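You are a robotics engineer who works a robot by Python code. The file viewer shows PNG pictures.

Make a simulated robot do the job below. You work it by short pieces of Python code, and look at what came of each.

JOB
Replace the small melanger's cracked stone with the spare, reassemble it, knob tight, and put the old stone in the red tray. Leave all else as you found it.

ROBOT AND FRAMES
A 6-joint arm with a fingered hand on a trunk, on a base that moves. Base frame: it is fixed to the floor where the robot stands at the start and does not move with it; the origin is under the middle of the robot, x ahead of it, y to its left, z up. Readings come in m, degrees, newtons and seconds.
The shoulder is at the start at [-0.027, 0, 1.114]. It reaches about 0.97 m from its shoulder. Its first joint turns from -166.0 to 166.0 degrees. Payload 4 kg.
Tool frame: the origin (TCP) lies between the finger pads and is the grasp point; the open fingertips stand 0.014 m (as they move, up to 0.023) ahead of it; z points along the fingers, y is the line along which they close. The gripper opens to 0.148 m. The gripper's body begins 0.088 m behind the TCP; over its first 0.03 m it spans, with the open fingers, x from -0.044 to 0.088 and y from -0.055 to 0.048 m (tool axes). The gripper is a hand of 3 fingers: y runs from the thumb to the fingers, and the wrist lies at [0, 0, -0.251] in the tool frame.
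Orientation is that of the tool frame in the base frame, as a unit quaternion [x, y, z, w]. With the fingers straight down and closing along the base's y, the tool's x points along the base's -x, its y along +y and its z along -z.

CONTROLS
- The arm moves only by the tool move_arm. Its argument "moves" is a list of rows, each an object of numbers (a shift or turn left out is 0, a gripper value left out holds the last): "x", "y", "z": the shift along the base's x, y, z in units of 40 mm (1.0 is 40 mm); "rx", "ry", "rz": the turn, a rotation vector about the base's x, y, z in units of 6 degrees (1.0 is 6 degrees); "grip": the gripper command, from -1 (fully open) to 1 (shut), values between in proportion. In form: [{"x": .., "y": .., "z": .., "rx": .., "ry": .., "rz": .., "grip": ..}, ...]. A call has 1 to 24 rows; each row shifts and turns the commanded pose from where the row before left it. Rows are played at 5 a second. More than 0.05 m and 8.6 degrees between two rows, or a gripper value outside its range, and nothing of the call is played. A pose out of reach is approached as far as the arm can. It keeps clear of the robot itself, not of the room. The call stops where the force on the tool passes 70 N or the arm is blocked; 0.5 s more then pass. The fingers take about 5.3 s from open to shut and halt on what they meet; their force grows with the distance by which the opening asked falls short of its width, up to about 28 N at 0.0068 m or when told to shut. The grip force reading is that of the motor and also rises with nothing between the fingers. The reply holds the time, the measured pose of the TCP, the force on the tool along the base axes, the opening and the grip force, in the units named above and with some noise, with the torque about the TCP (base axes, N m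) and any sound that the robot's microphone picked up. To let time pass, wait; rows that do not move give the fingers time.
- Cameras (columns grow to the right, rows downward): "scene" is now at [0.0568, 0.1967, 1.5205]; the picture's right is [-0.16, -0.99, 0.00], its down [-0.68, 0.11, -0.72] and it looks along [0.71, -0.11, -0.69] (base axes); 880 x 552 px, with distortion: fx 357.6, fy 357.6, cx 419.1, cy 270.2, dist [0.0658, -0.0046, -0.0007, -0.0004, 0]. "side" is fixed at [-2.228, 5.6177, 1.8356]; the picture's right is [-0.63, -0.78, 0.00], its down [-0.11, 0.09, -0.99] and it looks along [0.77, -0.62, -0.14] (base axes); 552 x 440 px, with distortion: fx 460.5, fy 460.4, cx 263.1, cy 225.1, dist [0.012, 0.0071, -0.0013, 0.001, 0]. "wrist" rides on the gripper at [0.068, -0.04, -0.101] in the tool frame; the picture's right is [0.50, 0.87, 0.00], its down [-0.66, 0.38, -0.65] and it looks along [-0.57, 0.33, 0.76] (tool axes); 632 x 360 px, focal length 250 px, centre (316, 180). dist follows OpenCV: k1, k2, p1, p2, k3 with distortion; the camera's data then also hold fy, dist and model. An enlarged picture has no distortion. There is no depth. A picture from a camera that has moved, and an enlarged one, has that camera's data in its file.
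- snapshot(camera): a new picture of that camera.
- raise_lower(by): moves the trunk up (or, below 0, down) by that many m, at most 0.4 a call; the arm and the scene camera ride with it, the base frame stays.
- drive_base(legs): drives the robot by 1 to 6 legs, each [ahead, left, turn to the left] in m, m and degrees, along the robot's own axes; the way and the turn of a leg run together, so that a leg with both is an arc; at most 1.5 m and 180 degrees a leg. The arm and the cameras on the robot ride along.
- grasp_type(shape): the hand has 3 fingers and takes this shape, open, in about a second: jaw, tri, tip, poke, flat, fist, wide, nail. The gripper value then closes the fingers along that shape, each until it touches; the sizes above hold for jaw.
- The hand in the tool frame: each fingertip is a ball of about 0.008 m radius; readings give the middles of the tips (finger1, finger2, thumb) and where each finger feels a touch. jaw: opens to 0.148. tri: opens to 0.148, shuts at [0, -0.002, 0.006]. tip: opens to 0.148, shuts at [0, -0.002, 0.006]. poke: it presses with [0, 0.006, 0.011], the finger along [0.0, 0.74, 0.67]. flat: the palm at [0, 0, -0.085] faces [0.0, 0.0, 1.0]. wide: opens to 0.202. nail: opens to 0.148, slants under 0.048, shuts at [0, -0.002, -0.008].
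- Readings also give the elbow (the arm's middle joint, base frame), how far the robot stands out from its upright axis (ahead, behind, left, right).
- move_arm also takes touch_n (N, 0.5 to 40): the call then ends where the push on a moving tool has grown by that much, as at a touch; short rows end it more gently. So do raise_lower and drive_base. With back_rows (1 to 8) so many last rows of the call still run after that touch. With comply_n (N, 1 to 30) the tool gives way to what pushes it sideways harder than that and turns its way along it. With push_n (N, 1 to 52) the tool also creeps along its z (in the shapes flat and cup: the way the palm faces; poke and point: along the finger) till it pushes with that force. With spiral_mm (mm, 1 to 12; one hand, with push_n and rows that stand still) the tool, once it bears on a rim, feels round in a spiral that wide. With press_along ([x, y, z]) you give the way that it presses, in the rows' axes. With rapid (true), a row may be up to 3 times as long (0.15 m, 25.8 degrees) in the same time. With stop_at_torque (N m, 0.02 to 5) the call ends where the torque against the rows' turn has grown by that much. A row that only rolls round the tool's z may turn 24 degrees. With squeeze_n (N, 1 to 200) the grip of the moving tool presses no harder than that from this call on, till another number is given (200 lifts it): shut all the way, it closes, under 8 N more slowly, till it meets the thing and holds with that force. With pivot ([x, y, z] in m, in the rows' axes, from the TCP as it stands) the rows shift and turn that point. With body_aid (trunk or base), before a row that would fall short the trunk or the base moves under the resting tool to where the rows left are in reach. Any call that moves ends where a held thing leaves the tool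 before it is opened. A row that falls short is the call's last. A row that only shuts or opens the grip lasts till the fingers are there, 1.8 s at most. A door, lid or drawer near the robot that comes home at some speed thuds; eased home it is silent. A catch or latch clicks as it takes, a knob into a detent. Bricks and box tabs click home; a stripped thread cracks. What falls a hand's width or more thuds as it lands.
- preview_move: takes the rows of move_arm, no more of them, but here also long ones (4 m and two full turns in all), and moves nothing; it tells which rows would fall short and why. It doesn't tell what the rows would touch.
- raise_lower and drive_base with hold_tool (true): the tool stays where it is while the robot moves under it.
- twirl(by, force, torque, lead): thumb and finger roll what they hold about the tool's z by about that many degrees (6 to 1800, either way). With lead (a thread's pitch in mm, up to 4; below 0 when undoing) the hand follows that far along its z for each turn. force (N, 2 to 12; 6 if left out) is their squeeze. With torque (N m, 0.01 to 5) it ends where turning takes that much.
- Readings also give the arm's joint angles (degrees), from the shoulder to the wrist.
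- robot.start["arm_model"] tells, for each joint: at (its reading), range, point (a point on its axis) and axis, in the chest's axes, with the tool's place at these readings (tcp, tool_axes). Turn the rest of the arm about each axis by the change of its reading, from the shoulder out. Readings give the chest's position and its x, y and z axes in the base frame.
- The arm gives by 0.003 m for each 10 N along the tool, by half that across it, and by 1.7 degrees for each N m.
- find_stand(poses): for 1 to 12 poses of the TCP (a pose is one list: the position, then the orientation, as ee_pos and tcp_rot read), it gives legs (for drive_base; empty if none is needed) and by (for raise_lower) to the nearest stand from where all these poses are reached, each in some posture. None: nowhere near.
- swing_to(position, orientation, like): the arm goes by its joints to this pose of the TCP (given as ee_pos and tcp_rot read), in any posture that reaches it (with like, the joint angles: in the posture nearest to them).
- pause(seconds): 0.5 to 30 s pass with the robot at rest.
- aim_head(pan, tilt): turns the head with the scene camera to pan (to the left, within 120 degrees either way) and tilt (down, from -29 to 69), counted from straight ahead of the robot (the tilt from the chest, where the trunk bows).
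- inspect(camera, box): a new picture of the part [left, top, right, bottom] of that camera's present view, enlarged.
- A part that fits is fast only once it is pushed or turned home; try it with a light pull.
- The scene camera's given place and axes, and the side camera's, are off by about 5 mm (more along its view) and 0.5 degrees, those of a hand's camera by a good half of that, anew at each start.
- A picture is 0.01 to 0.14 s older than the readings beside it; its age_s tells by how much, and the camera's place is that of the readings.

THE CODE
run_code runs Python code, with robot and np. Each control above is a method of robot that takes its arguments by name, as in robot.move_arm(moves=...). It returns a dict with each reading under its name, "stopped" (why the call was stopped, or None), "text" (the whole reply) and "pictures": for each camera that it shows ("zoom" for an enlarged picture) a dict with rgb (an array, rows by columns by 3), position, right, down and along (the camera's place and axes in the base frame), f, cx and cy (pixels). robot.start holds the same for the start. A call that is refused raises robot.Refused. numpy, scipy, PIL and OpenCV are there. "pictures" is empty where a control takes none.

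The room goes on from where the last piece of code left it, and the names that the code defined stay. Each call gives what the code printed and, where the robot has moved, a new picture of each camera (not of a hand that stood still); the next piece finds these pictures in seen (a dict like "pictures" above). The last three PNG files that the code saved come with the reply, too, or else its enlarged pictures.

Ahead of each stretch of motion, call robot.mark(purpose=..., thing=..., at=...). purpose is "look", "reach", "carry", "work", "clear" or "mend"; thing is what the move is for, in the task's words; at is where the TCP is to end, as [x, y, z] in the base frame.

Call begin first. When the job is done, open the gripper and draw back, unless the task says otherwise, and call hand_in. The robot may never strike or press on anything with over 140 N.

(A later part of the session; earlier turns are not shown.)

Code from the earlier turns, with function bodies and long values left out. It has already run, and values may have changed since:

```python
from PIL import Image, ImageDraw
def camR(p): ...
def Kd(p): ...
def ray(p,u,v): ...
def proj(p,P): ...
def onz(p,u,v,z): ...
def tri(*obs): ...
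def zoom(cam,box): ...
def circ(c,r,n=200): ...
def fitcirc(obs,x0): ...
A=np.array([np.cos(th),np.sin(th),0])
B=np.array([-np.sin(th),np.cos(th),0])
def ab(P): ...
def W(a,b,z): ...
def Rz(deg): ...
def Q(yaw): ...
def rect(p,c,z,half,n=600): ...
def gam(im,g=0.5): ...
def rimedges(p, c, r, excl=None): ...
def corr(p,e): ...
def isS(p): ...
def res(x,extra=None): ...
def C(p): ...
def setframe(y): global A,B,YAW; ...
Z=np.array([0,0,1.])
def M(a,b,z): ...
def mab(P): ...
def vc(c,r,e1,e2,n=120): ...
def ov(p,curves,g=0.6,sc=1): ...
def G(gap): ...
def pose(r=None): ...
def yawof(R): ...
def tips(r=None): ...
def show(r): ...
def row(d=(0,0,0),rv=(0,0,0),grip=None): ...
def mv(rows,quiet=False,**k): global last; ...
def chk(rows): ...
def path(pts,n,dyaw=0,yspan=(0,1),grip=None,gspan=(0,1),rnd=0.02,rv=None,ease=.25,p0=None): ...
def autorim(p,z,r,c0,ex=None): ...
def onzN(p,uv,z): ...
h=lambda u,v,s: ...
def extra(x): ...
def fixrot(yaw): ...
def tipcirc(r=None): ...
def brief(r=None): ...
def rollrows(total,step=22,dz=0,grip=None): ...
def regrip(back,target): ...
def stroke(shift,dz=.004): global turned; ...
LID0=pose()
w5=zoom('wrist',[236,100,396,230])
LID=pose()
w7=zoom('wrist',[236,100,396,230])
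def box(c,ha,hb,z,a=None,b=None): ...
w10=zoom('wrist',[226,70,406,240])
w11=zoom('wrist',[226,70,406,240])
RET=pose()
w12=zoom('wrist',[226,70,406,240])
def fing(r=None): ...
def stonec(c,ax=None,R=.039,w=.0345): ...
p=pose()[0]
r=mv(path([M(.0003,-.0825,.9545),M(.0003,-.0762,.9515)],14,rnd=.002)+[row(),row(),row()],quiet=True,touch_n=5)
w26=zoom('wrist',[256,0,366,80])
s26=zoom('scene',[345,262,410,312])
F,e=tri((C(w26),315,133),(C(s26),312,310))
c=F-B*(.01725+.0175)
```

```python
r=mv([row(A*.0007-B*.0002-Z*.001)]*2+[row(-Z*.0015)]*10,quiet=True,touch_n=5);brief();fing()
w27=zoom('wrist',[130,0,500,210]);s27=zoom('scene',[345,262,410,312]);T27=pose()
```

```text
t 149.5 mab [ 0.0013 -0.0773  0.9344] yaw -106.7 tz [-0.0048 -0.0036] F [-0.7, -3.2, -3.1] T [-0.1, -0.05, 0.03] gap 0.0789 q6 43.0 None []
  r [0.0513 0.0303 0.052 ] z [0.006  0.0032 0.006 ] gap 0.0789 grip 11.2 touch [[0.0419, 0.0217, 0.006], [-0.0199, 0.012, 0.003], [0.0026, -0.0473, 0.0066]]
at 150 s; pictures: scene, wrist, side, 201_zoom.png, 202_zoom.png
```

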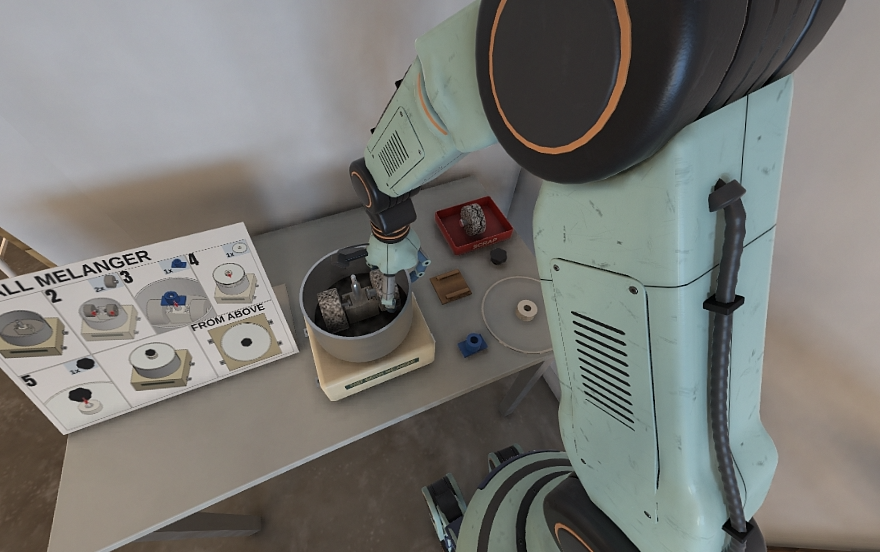

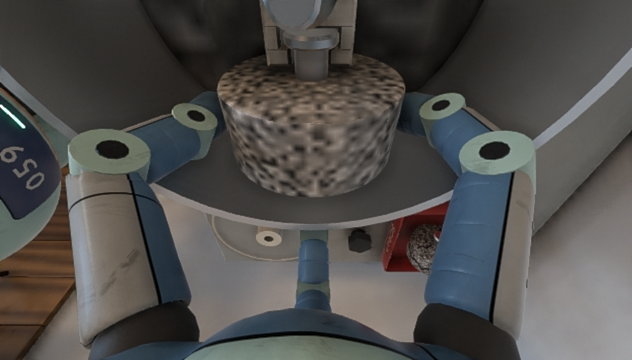

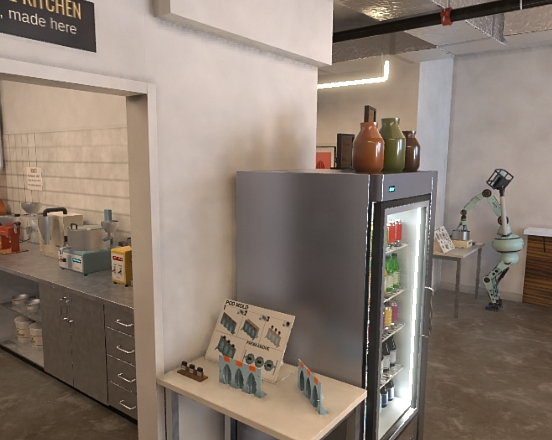

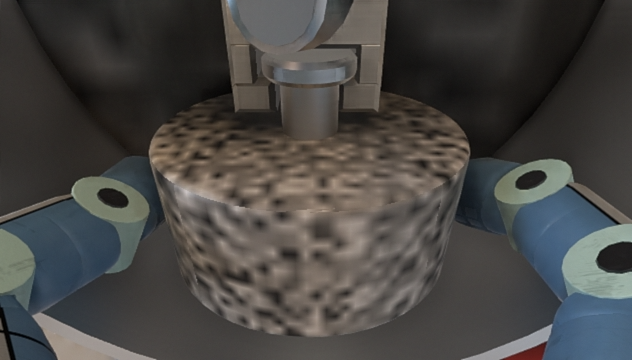

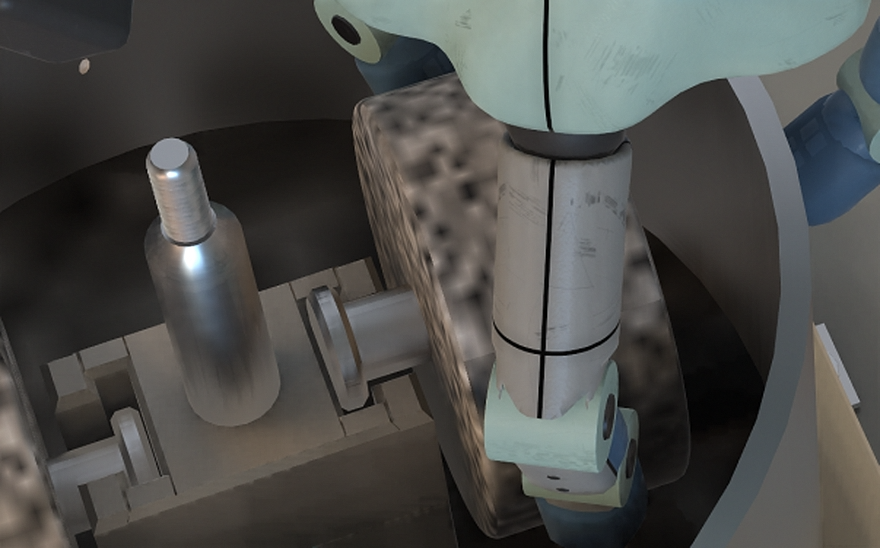

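```python
r=mv([row(-A*.00025-Z*.001)]*2+[row(-Z*.0015)]*12,quiet=True,touch_n=6);brief();fing();print(r['text'][-300:])
w28=zoom('wrist',[130,0,500,210]);s28=zoom('scene',[330,262,405,322]);T28=pose()
```

```text
t 152.8 mab [ 0.001  -0.0762  0.9194] yaw -106.7 tz [-0.0056  0.0008] F [0.0, -2.1, -1.9] T [-0.09, -0.06, -0.02] gap 0.0789 q6 42.9 stopped in row 14: the force on the tool changed by as much as was asked; the commanded pose now lies on the row's line, as far along as the tool got []
  r [0.0525 0.0295 0.0512] z [0.0063 0.0029 0.0056] gap 0.0789 grip 10.4 touch [[0.0423, 0.0234, 0.0063], [-0.0202, 0.0123, 0.0033], [0.0036, -0.0473, 0.0065]]
n: [0.2727, -0.1425, 1.1171]
chest axes: [[0.9618, 0.2337, -0.1427], [-0.236, 0.9717, 0.0002], [0.1388, 0.0335, 0.9898]]
head pan, tilt: [-22.0, 55.0]
stopped in row 14: the force on the tool changed by as much as was asked; the commanded pose now lies on the row's line, as far along as the tool got
at 153 s; pictures: scene, wrist, side, 205_zoom.png, 206_zoom.png
```

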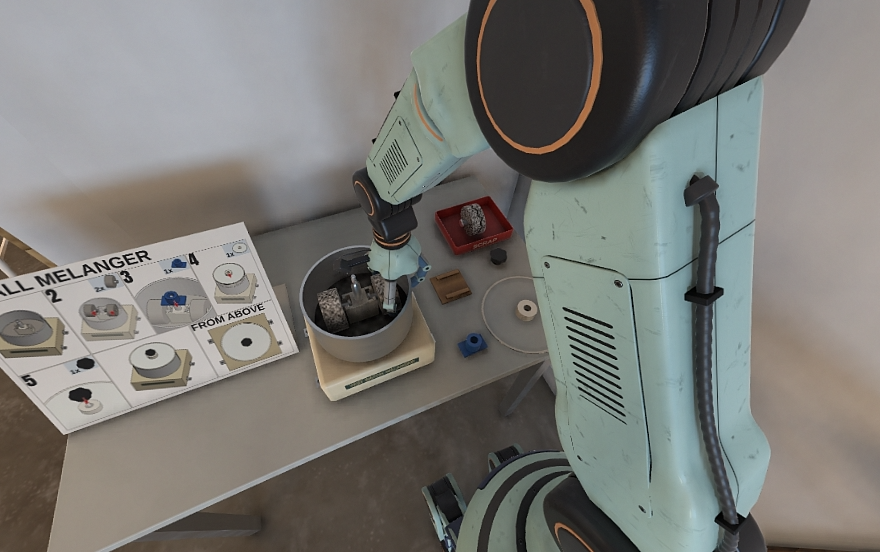

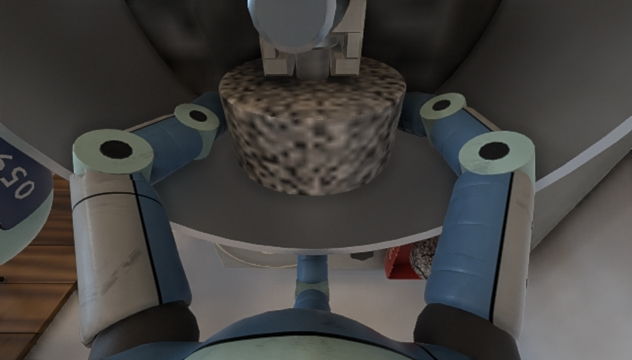

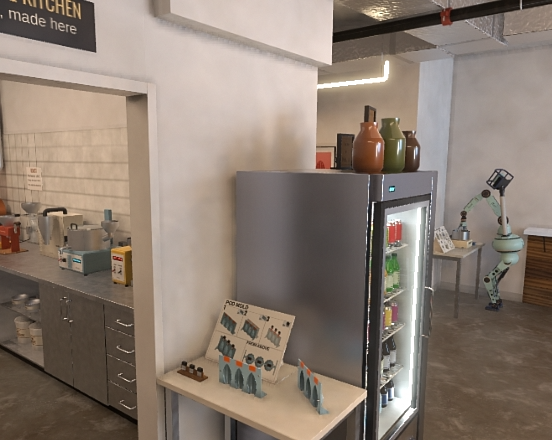

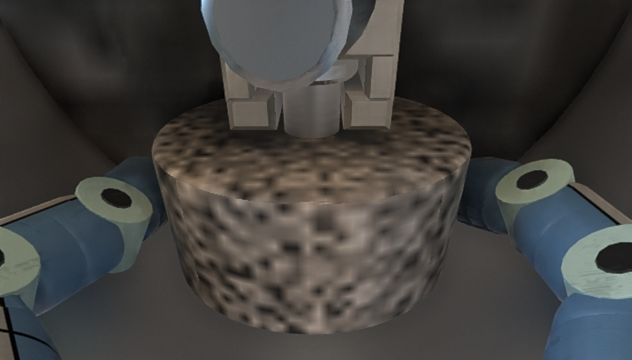

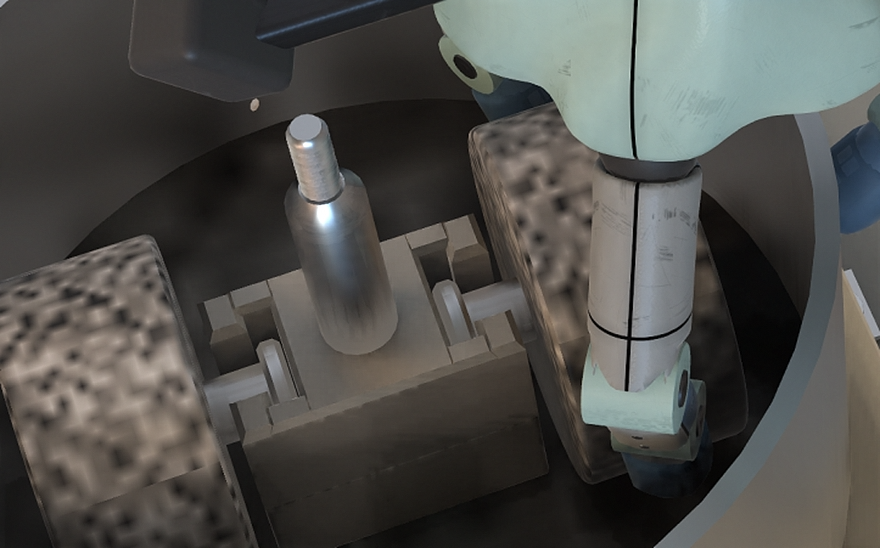

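```python
robot.mark(purpose="clear",thing="spare stone",at=list(pose()[0]+Z*.09))
r=mv([row(-Z*.0007),row(grip=G(.104))],quiet=True);brief();fing()
robot.mark(purpose="reach",thing="blue retainer",at=list(RET[0]))
p=pose()[0]
rows=path([p+Z*.092,M(-.06,-.15,1.01),RET[0]+Z*.17,RET[0]+Z*.022],22,rv=fixrot(-76.7),yspan=(.28,.7),rnd=.02,grip=(G(.104),G(.048)),gspan=(.38,.95))
r=mv(rows,quiet=True);brief();fing()
w29=zoom('wrist',[226,40,406,210]);s29=zoom('scene',[330,262,405,322])
c=np.r_[.6252,-.1061,0]
ov(w29,[circ(c+Z*.789,.016),box(c,.017,.0285,.762)],sc=1.5).save('a.png');Image.fromarray(s29['rgb']).save('b.png')
```

```text
t 154.2 mab [ 0.0003 -0.0761  0.918 ] yaw -106.7 tz [-0.0068  0.0024] F [0.6, 0.7, -0.7] T [-0.01, 0.04, 0.0] gap 0.1036 q6 42.6 None []
  r [0.0599 0.0592 0.0603] z [0.0057 0.0061 0.0068] gap 0.1036 grip 0.1 touch None
t 159.1 mab [-0.11   -0.2022  0.8143] yaw -77.1 tz [ 0.0072 -0.0006] F [-0.2, 0.1, 0.3] T [0.0, -0.04, 0.0] gap 0.0474 q6 -17.6 None []
  r [0.03   0.0301 0.0313] z [0.0056 0.0053 0.007 ] gap 0.0474 grip 0.1 touch None
at 159 s; pictures: scene, wrist, side, a.png, b.png
```

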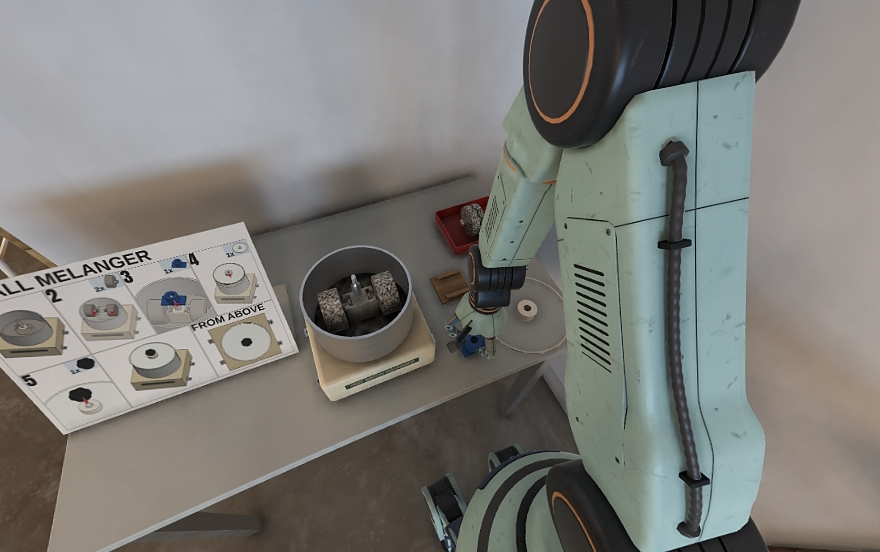

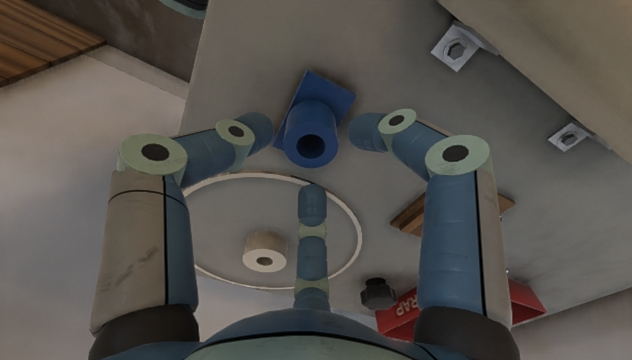

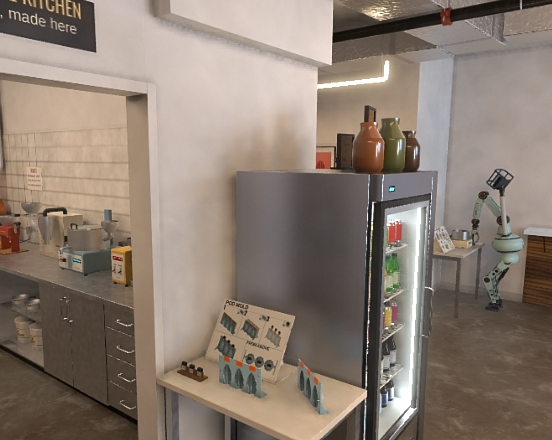

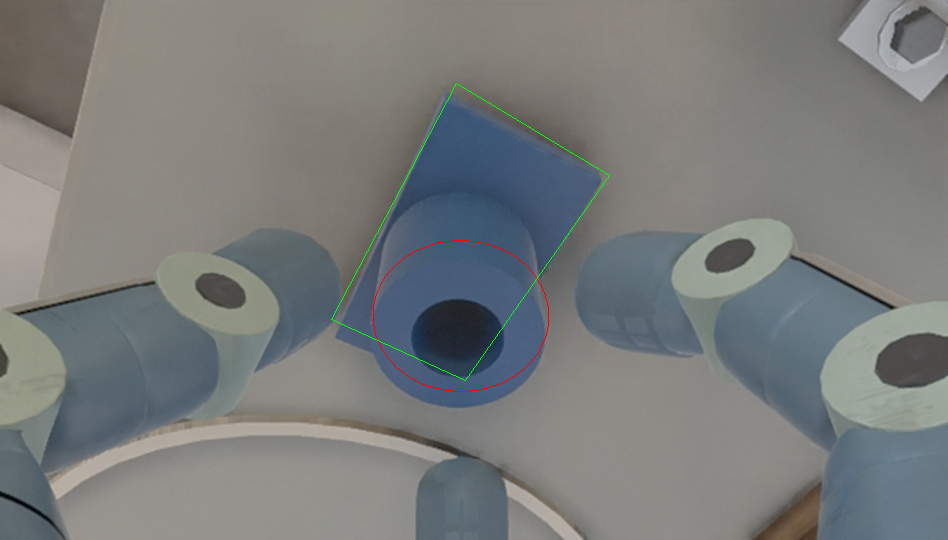

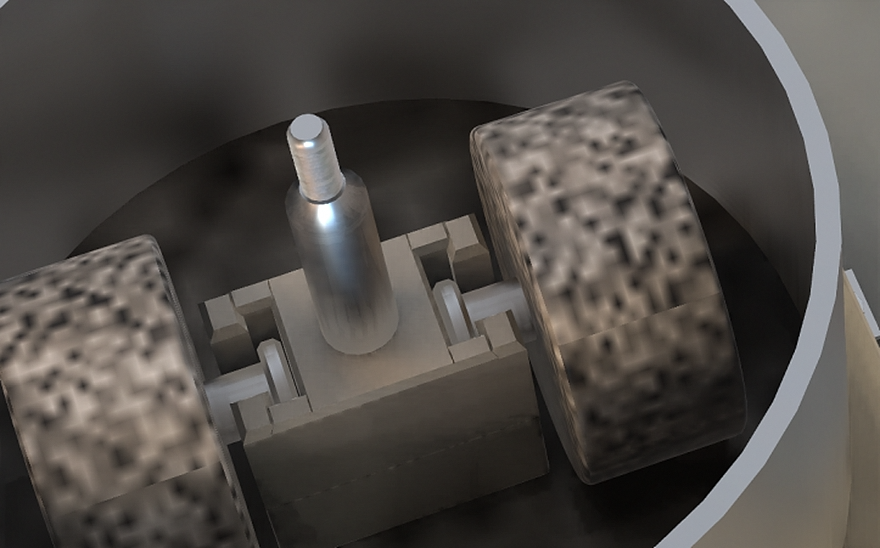

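```python
print('hole centres', [mab(onz(C(p_),*uv,z)) for p_,uv,z in[(w12,(306,206),.7905),(w29,(305,224),.7905),(w11,(308,205),1.0428),(w10,(308,206),.955)]])
r=mv(path([RET[0]-B*.0005],5,grip=(G(.048),G(.043)),rv=(0,0,.4))+[row(grip=1),row(),row()],quiet=True,squeeze_n=14);brief();fing()
w30=zoom('wrist',[226,70,406,240])
```

```text
hole centres [array([-0.1093, -0.2042,  0.7905]), array([-0.1095, -0.2048,  0.7905]), array([ 0.0015, -0.0008,  1.0428]), array([ 0.0007, -0.0002,  0.955 ])]
t 162.0 mab [-0.1105 -0.2042  0.7915] yaw -76.5 tz [0.0056 0.0007] F [-0.15, -0.26, 0.1] T [-0.03, 0.0, -0.02] gap 0.0267 q6 -26.7 None []
  r [0.0219 0.022  0.0191] z [0.0065 0.0063 0.0057] gap 0.0267 grip 9.6 touch [[0.0152, 0.0085, 0.006], [-0.0139, 0.0081, 0.0053], [-0.0011, -0.0149, 0.0065]]
at 162 s; pictures: scene, wrist, side, 214_zoom.png
```

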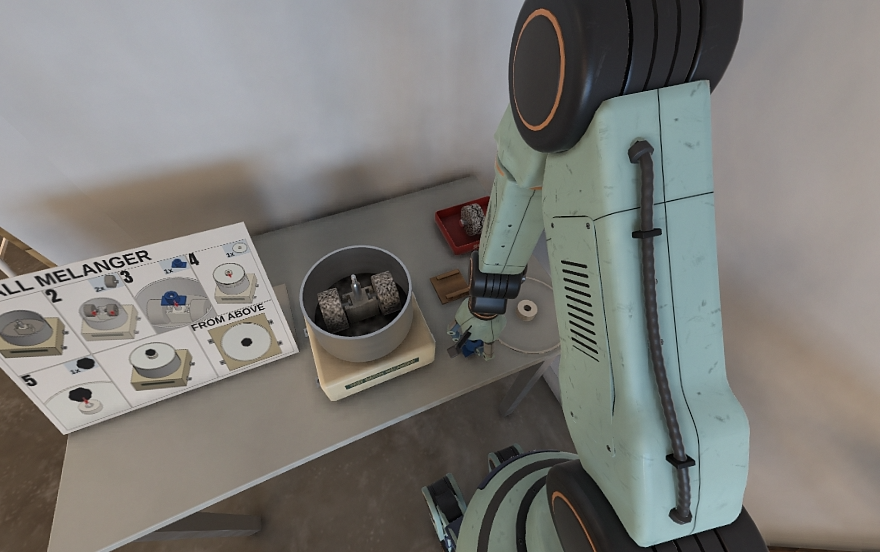

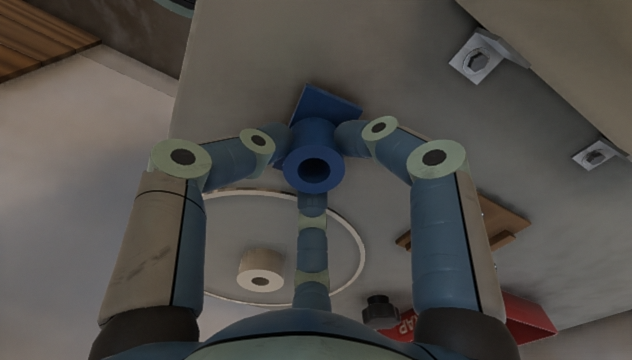

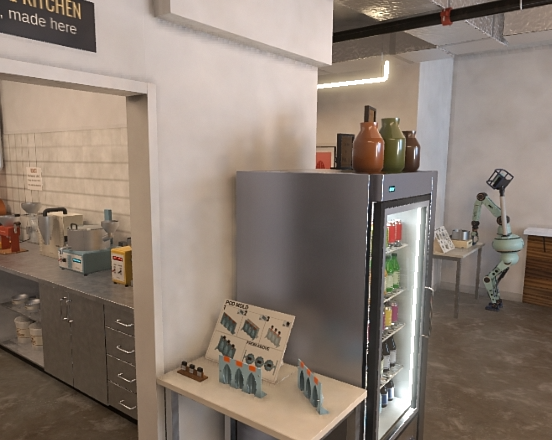

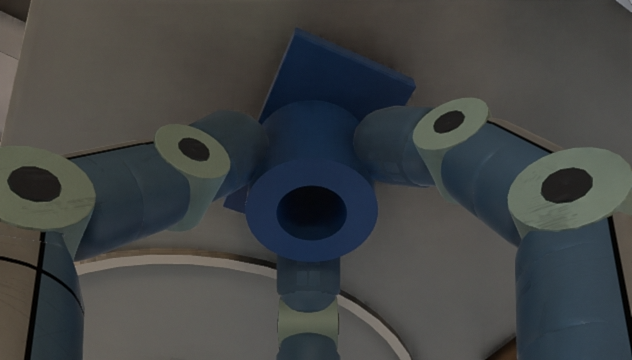

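```python
robot.mark(purpose="carry",thing="blue retainer",at=list(M(0,0,.956)))
p=pose()[0]
r=mv([row()]+path([p+Z*.17,M(-.09,-.17,1.05),M(0,0,1.052),M(0,0,1.036)],22,rnd=.025),quiet=True);brief();fing()
w31=zoom('wrist',[226,70,406,240]);s31=zoom('scene',[320,245,390,305]);T31=pose()
```

```text
t 166.9 mab [ 0.0007 -0.0014  1.0352] yaw -76.4 tz [0.0028 0.0003] F [0.5, 0.5, 0.9] T [-0.01, 0.0, -0.03] gap 0.0265 q6 23.1 None []
  r [0.0219 0.0208 0.0191] z [0.0065 0.0045 0.0057] gap 0.0265 grip 9.6 touch [[0.0147, 0.0074, 0.0059], [-0.0132, 0.0094, 0.0047], [-0.0011, -0.0152, 0.0062]]
at 167 s; pictures: scene, wrist, side, 217_zoom.png, 218_zoom.png
```

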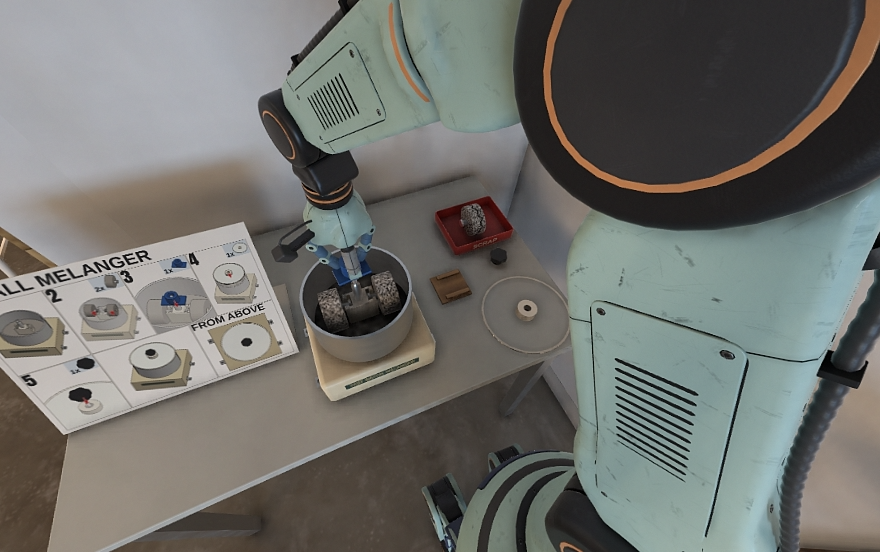

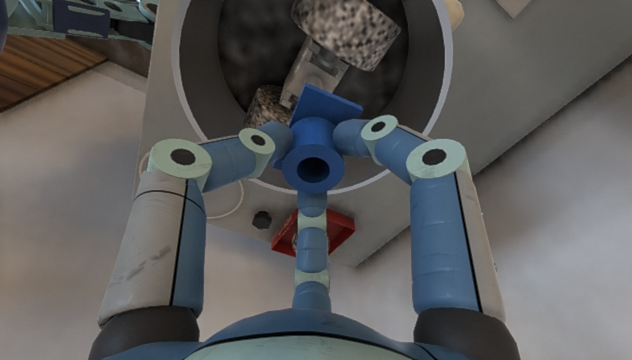

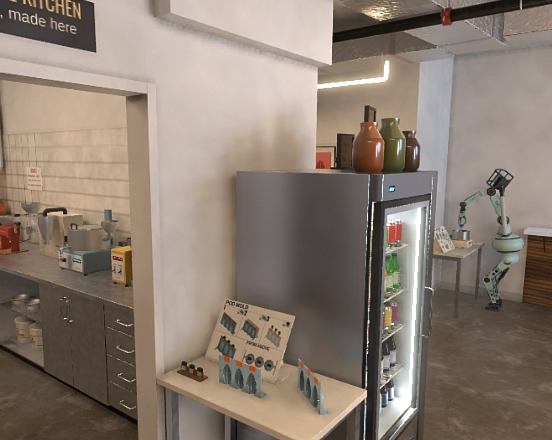

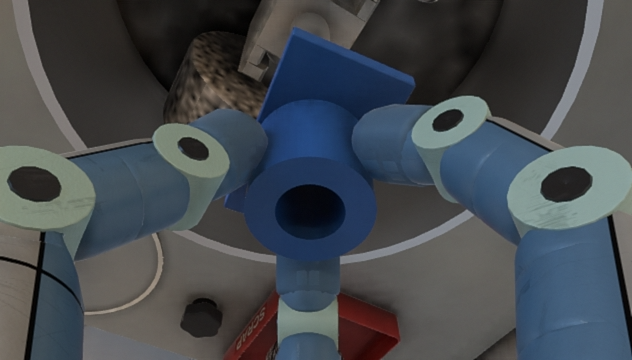

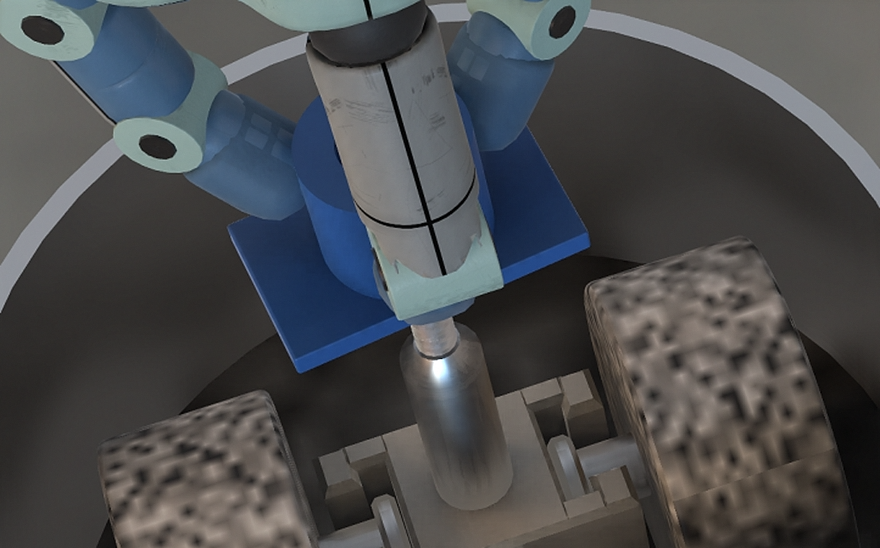

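```python
cs=[tri((C(s31),*a),(C(w31),*b)) for a,b in[((228,225),(415,85)),((295,361),(295,35)),((589,232),(225,207))]]
for c_ in cs:print(mab(c_[0]),c_[1])
P=[mab(c_[0]) for c_ in cs];print('centre',(P[0]+P[2])/2,'yaw',np.degrees(np.arctan2(-(P[1]-P[2])[0],(P[1]-P[2])[1])),np.degrees(np.arctan2((P[0]-P[1])[1],(P[0]-P[1])[0])))
zz=np.mean([q[2] for q in P]);print('hole',mab(onz(C(w31),310,211,zz+.0278)))
Ps=[mab(onz(C(s31),*a,zz)) for a in[(228,225),(295,361),(589,232)]];print((Ps[0]+Ps[2])/2,np.degrees(np.arctan2(-(Ps[1]-Ps[2])[0],(Ps[1]-Ps[2])[1])))
print('shaft foot',mab(onz(C(s31),465,471,.9225)))
```

```text
[0.0136 0.0294 1.0103] [0.0005, 0.0005]
[-0.0184  0.0251  1.0085] [0.0009, 0.0009]
[-0.0114 -0.0316  1.0089] [0.0005, 0.0005]
centre [ 0.0011 -0.0011  1.0096] yaw 7.00279634509762 7.789699204914835
hole [ 0.0009 -0.0009  1.037 ]
[ 0.0009 -0.0007  1.0092] 7.401152992430732
shaft foot [0.0017 0.0012 0.9225]
at 167 s; pictures: none, as the robot has not moved
```

```python
rows=[row(B*.0009-A*.0001-Z*.002,(0,0,-2))]*2+[row(-Z*.005,(0,0,-1.4))]*2+[row(-Z*.005)]*7
r=mv(rows,quiet=True,touch_n=4);brief();fing()
w32=zoom('wrist',[226,40,406,240]);s32=zoom('scene',[320,255,395,320])
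```

```text
t 169.6 mab [0.0007 0.0015 0.9878] yaw -83.2 tz [0.0028 0.0002] F [-0.2, -2.5, -0.2] T [-0.01, 0.0, 0.02] gap 0.0267 q6 30.4 None []
  r [0.0211 0.0218 0.0191] z [0.0052 0.0049 0.0057] gap 0.0267 grip 10.6 touch [[0.0141, 0.0073, 0.0056], [-0.0151, 0.0078, 0.006], [-0.0007, -0.0148, 0.0059]]
at 170 s; pictures: scene, wrist, side, 221_zoom.png, 222_zoom.png
```

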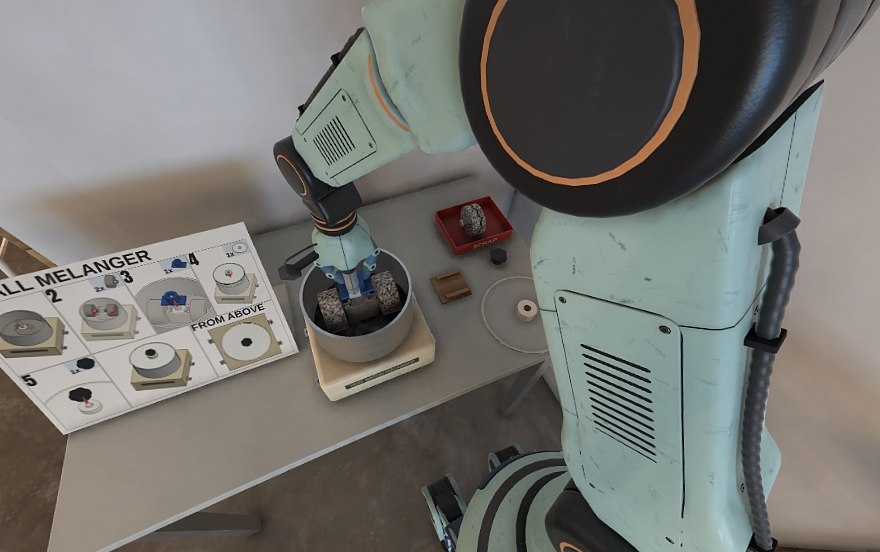

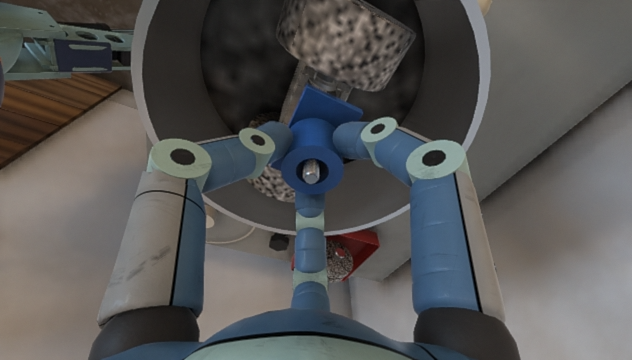

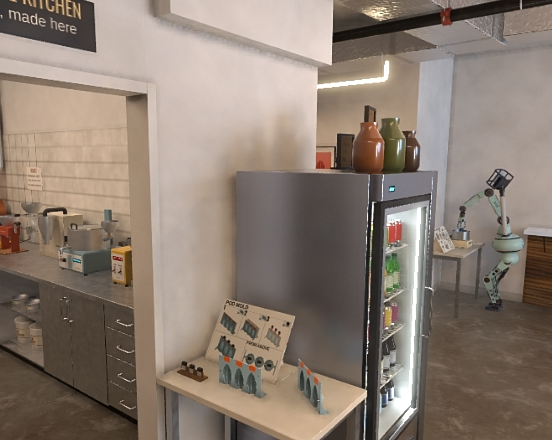

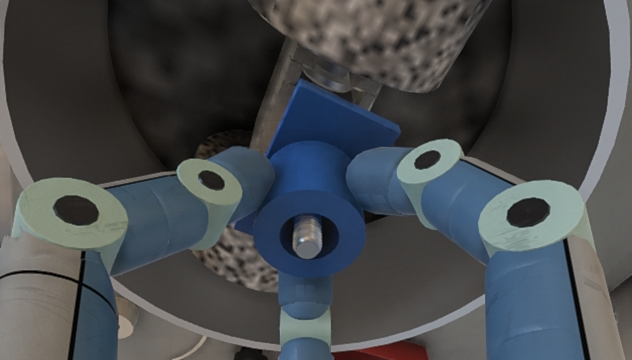

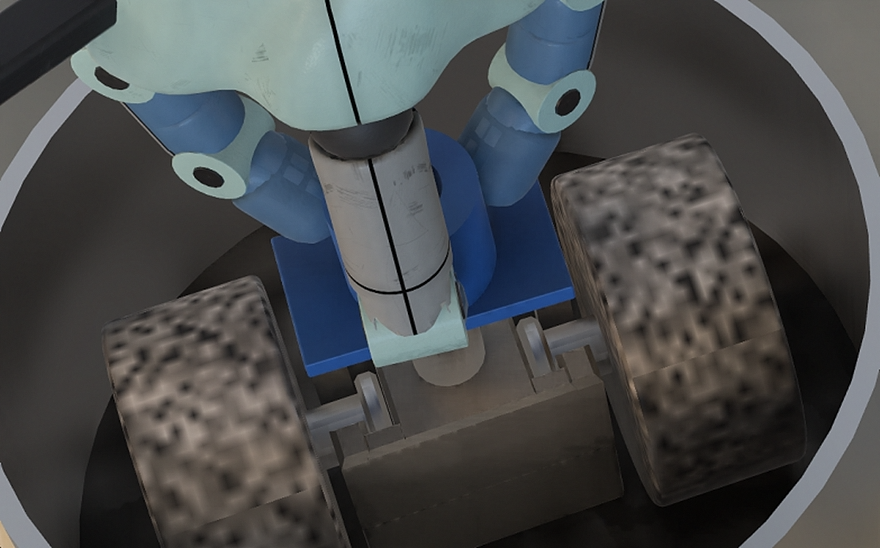

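```python
def edgeyaw(p_,u1,u2,z):
    a,b=mab(onz(C(p_),*u1,z)),mab(onz(C(p_),*u2,z));return np.degrees(np.arctan2(-(a-b)[0],(a-b)[1]))
dy=edgeyaw(s32,(305,365),(573,287),.958)-edgeyaw(s32,(342,466),(603,386),.92);print(dy)
rows=[row(-B*.0005-Z*.004,(0,0,-dy/2))]*2+[row(-Z*.004)]*4+[row(-Z*.0015)]*9
r=mv(rows,quiet=True,touch_n=5);brief();fing()
w33=zoom('wrist',[226,70,406,240]);s33=zoom('scene',[320,255,395,320])
```

```text
-0.5288909979886589
t 173.2 mab [0.0017 0.0001 0.953 ] yaw -82.5 tz [0.0041 0.0017] F [0.3, 0.1, 0.2] T [0.01, 0.03, -0.01] gap 0.0276 q6 29.9 stopped in row 15: the force on the tool changed by as much as was asked; the commanded pose now lies on the row's line, as far along as the tool got []
  r [0.0202 0.0204 0.0202] z [0.0046 0.0046 0.0054] gap 0.0276 grip 14.3 touch [[0.0143, 0.007, 0.0052], [-0.014, 0.0086, 0.0042], [-0.001, -0.0151, 0.0063]]
at 173 s; pictures: scene, wrist, side, 225_zoom.png, 226_zoom.png
```

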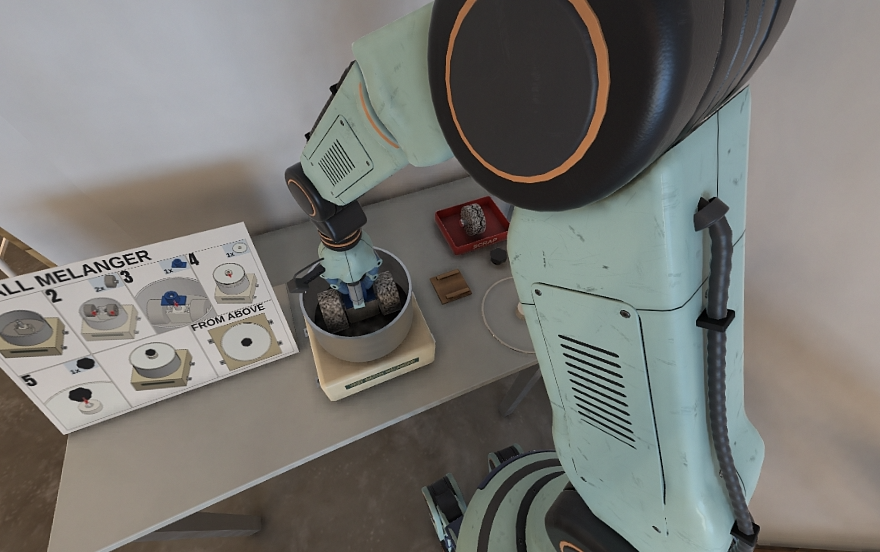

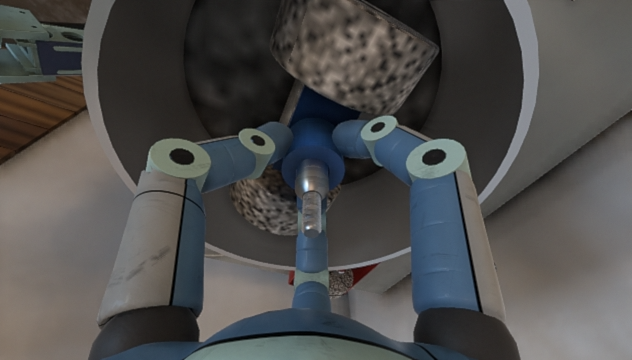

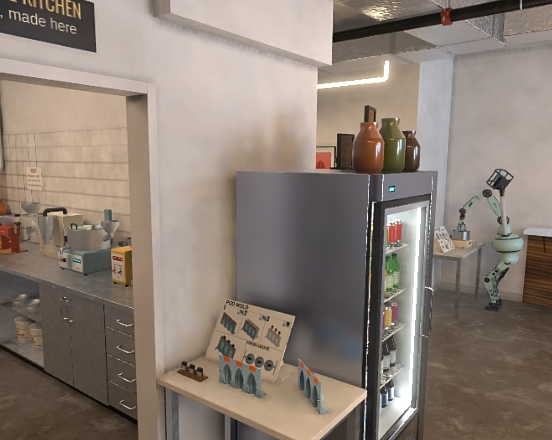

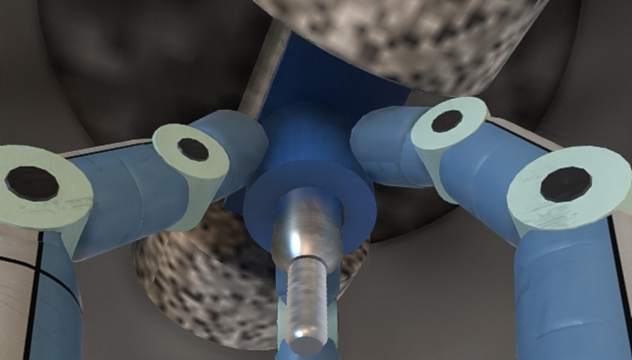

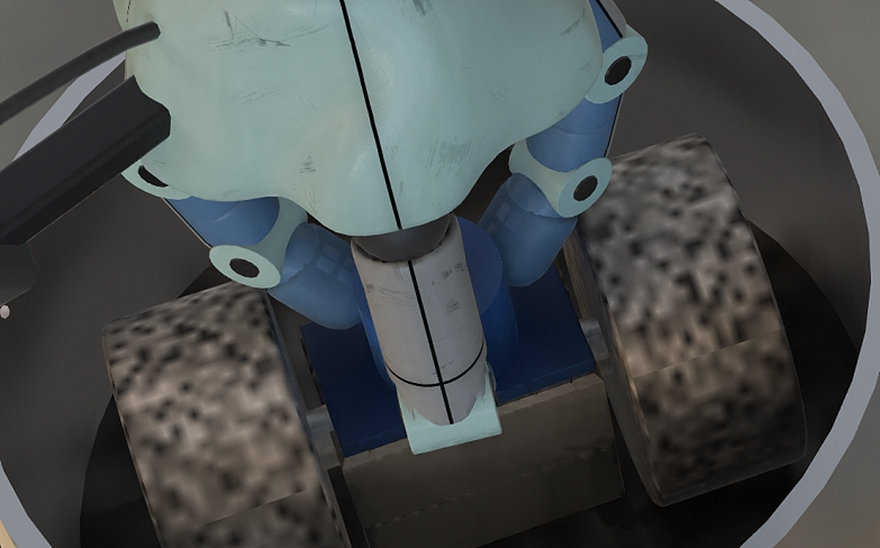

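```python
robot.mark(purpose="clear",thing="blue retainer",at=list(pose()[0]+Z*.08))
r=mv([row(grip=G(.038))],quiet=True);brief();fing()
LG=np.r_[LID[0][:2],.7800]
robot.mark(purpose="reach",thing="lid",at=list(LG))
p=pose()[0]
r=mv([row(Z*d,grip=G(g)) for d,g in((.003,.038),(.008,.038),(.012,.042))]+path([p+Z*.085,M(-.04,-.2,1.03),LG+Z*.12,LG+Z*.025],21,rv=fixrot(43.3),yspan=(0.02,1),rnd=.02,grip=(G(.042),G(.062)),gspan=(0,.6),p0=p+Z*.023,ease=.2),quiet=True);brief();fing()
w34=zoom('wrist',[226,60,406,230]);s34=zoom('scene',[310,250,405,330])
```

```text
t 174.3 mab [0.0015 0.0004 0.9528] yaw -82.5 tz [0.0041 0.0017] F [-0.1, 0.23, 0.98] T [-0.04, -0.03, -0.01] gap 0.0364 q6 30.0 None []
  r [0.0264 0.0243 0.0252] z [0.0061 0.0049 0.0064] gap 0.0364 grip 0.1 touch [None, [-0.034, 0.0157, 0.0031], None]
t 179.7 mab [-0.0792 -0.3536  0.8055] yaw 43.2 tz [-0.0003  0.0063] F [0.8, -0.2, 0.3] T [0.0, 0.0, -0.03] gap 0.0611 q6 -162.7 None []
  r [0.0389 0.038  0.0387] z [0.0068 0.0064 0.0058] gap 0.0611 grip 0.0 touch None
at 180 s; pictures: scene, wrist, side, 230_zoom.png, 231_zoom.png
```

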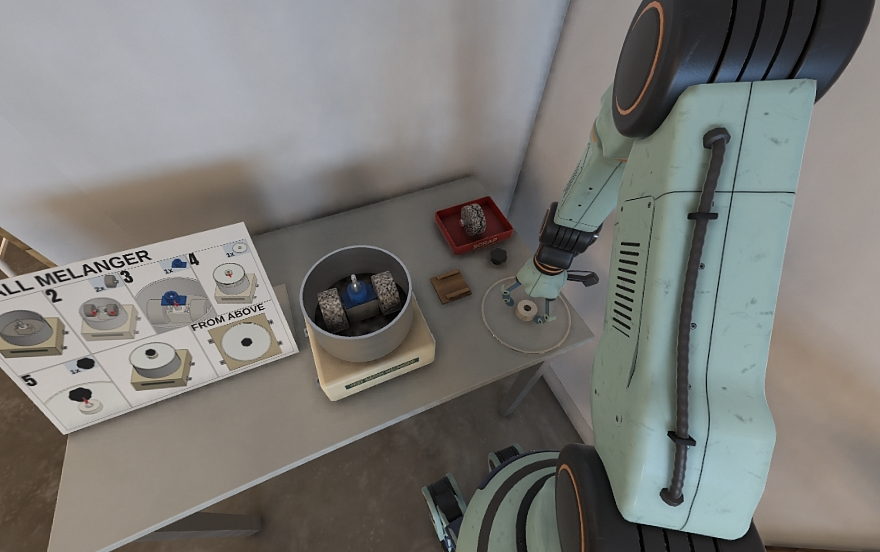

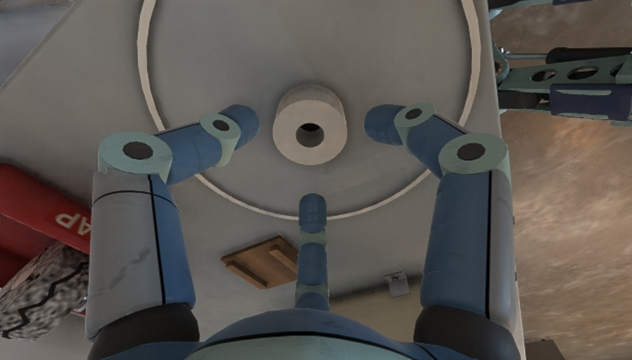

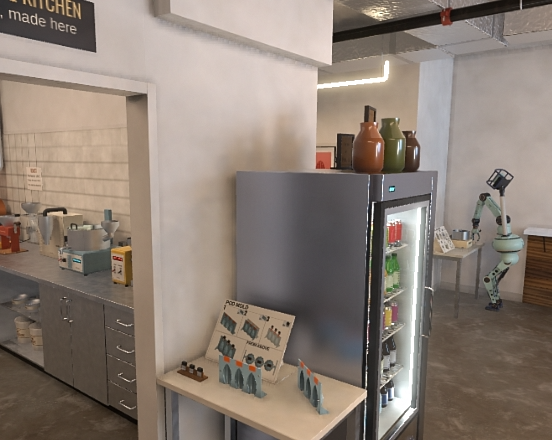

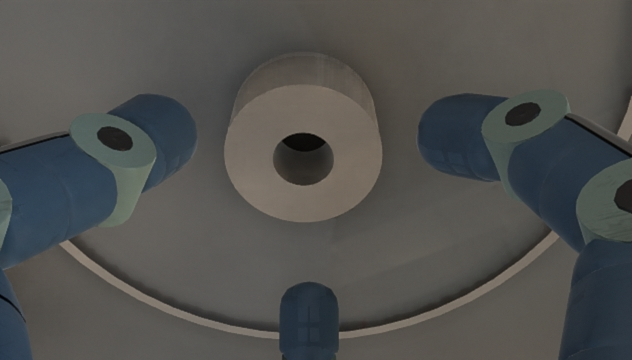

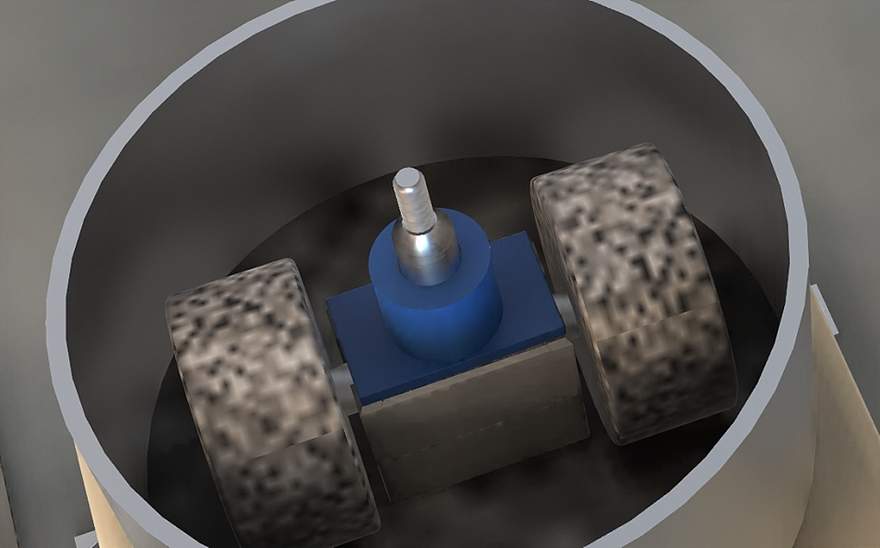

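```python
print(mab(onz(C(w34),303,159,.779)),mab(onz(C(w7),304,183,.779)),mab(onz(C(w5),306,187,.9762)),mab(LID[0]),mab(LID0[0]))
r=mv(path([LG],5,grip=(G(.062),G(.055)))+[row(grip=1),row(),row()],quiet=True,squeeze_n=18);brief();fing()
w35=zoom('wrist',[236,100,396,230])
```

```text
[-0.0796 -0.358   0.779 ] [-0.0798 -0.3577  0.779 ] [0.0014 0.0002 0.9762] [-0.0778 -0.3548  0.7768] [0.001  0.0023 0.9753]
t 182.5 mab [-0.0792 -0.3551  0.7805] yaw 43.2 tz [-0.0003  0.0063] F [-0.14, -0.02, 0.02] T [-0.07, 0.01, 0.0] gap 0.038 q6 -165.2 None []
  r [0.0285 0.0258 0.0259] z [0.0066 0.0067 0.006 ] gap 0.038 grip 12.6 touch [[0.0198, 0.0112, 0.0059], [-0.0173, 0.0108, 0.0061], [0.0003, -0.0212, 0.006]]
at 183 s; pictures: scene, wrist, side, 234_zoom.png
```

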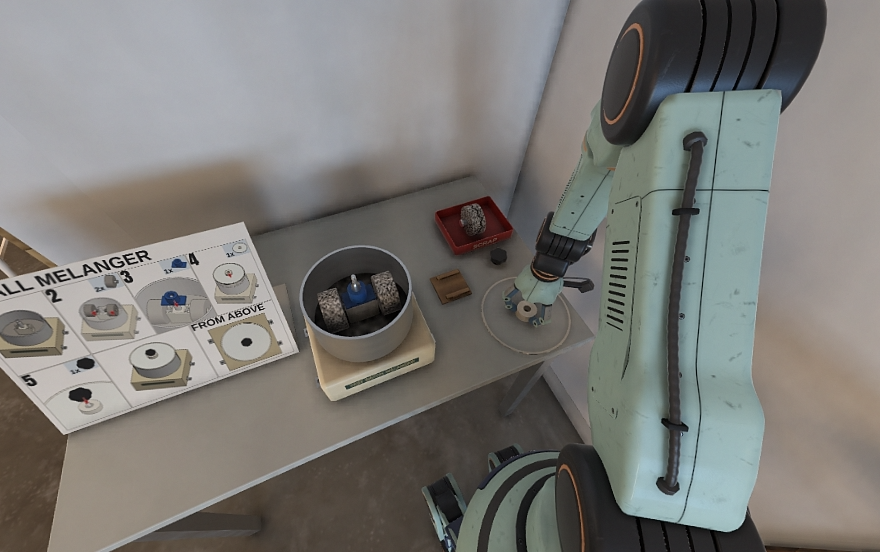

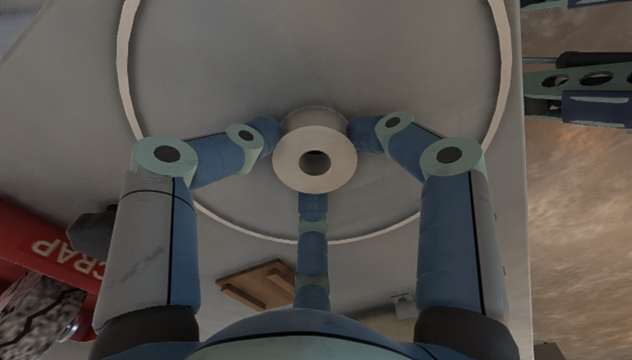

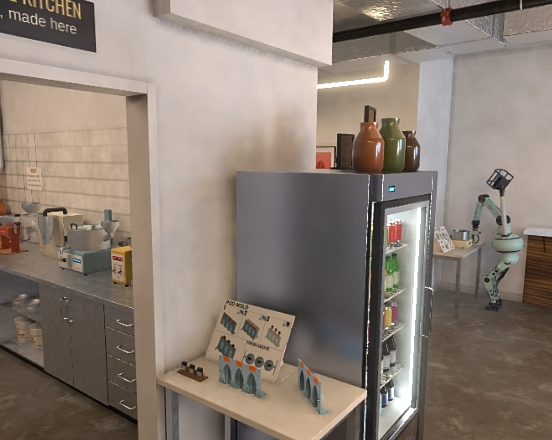

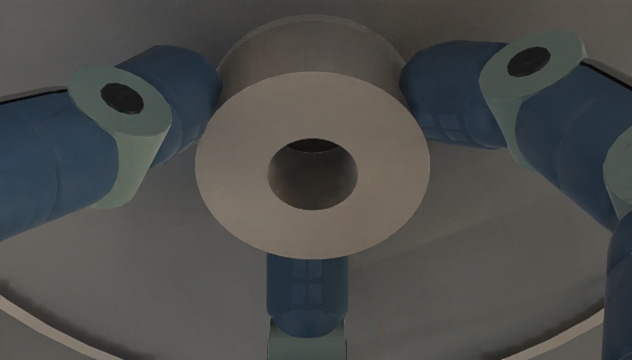

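```python
robot.mark(purpose="carry",thing="lid",at=list(M(0,0,.979)))
p=pose()[0]
r=mv(path([p+Z*.15,M(-.055,-.26,1.046),M(.001,.001,1.046),M(.001,.001,1.03)],24,rnd=.03),quiet=True);brief();fing()
w36=zoom('wrist',[236,80,396,210]);w36b=zoom('wrist',[90,0,540,280]);s36=zoom('scene',[280,215,430,345]);T36=pose()
```

```text
t 187.8 mab [0.0023 0.0009 1.0304] yaw 43.2 tz [-0.0003  0.0063] F [-0.4, -0.1, -1.5] T [-0.01, 0.01, -0.01] gap 0.038 q6 -97.0 None []
  r [0.0279 0.0254 0.0259] z [0.0061 0.0047 0.006 ] gap 0.038 grip 18.1 touch [[0.0204, 0.0119, 0.0057], [-0.0163, 0.0109, 0.0053], [-0.0005, -0.0204, 0.0055]]
at 188 s; pictures: scene, wrist, side, 237_zoom.png, 238_zoom.png, 239_zoom.png
```

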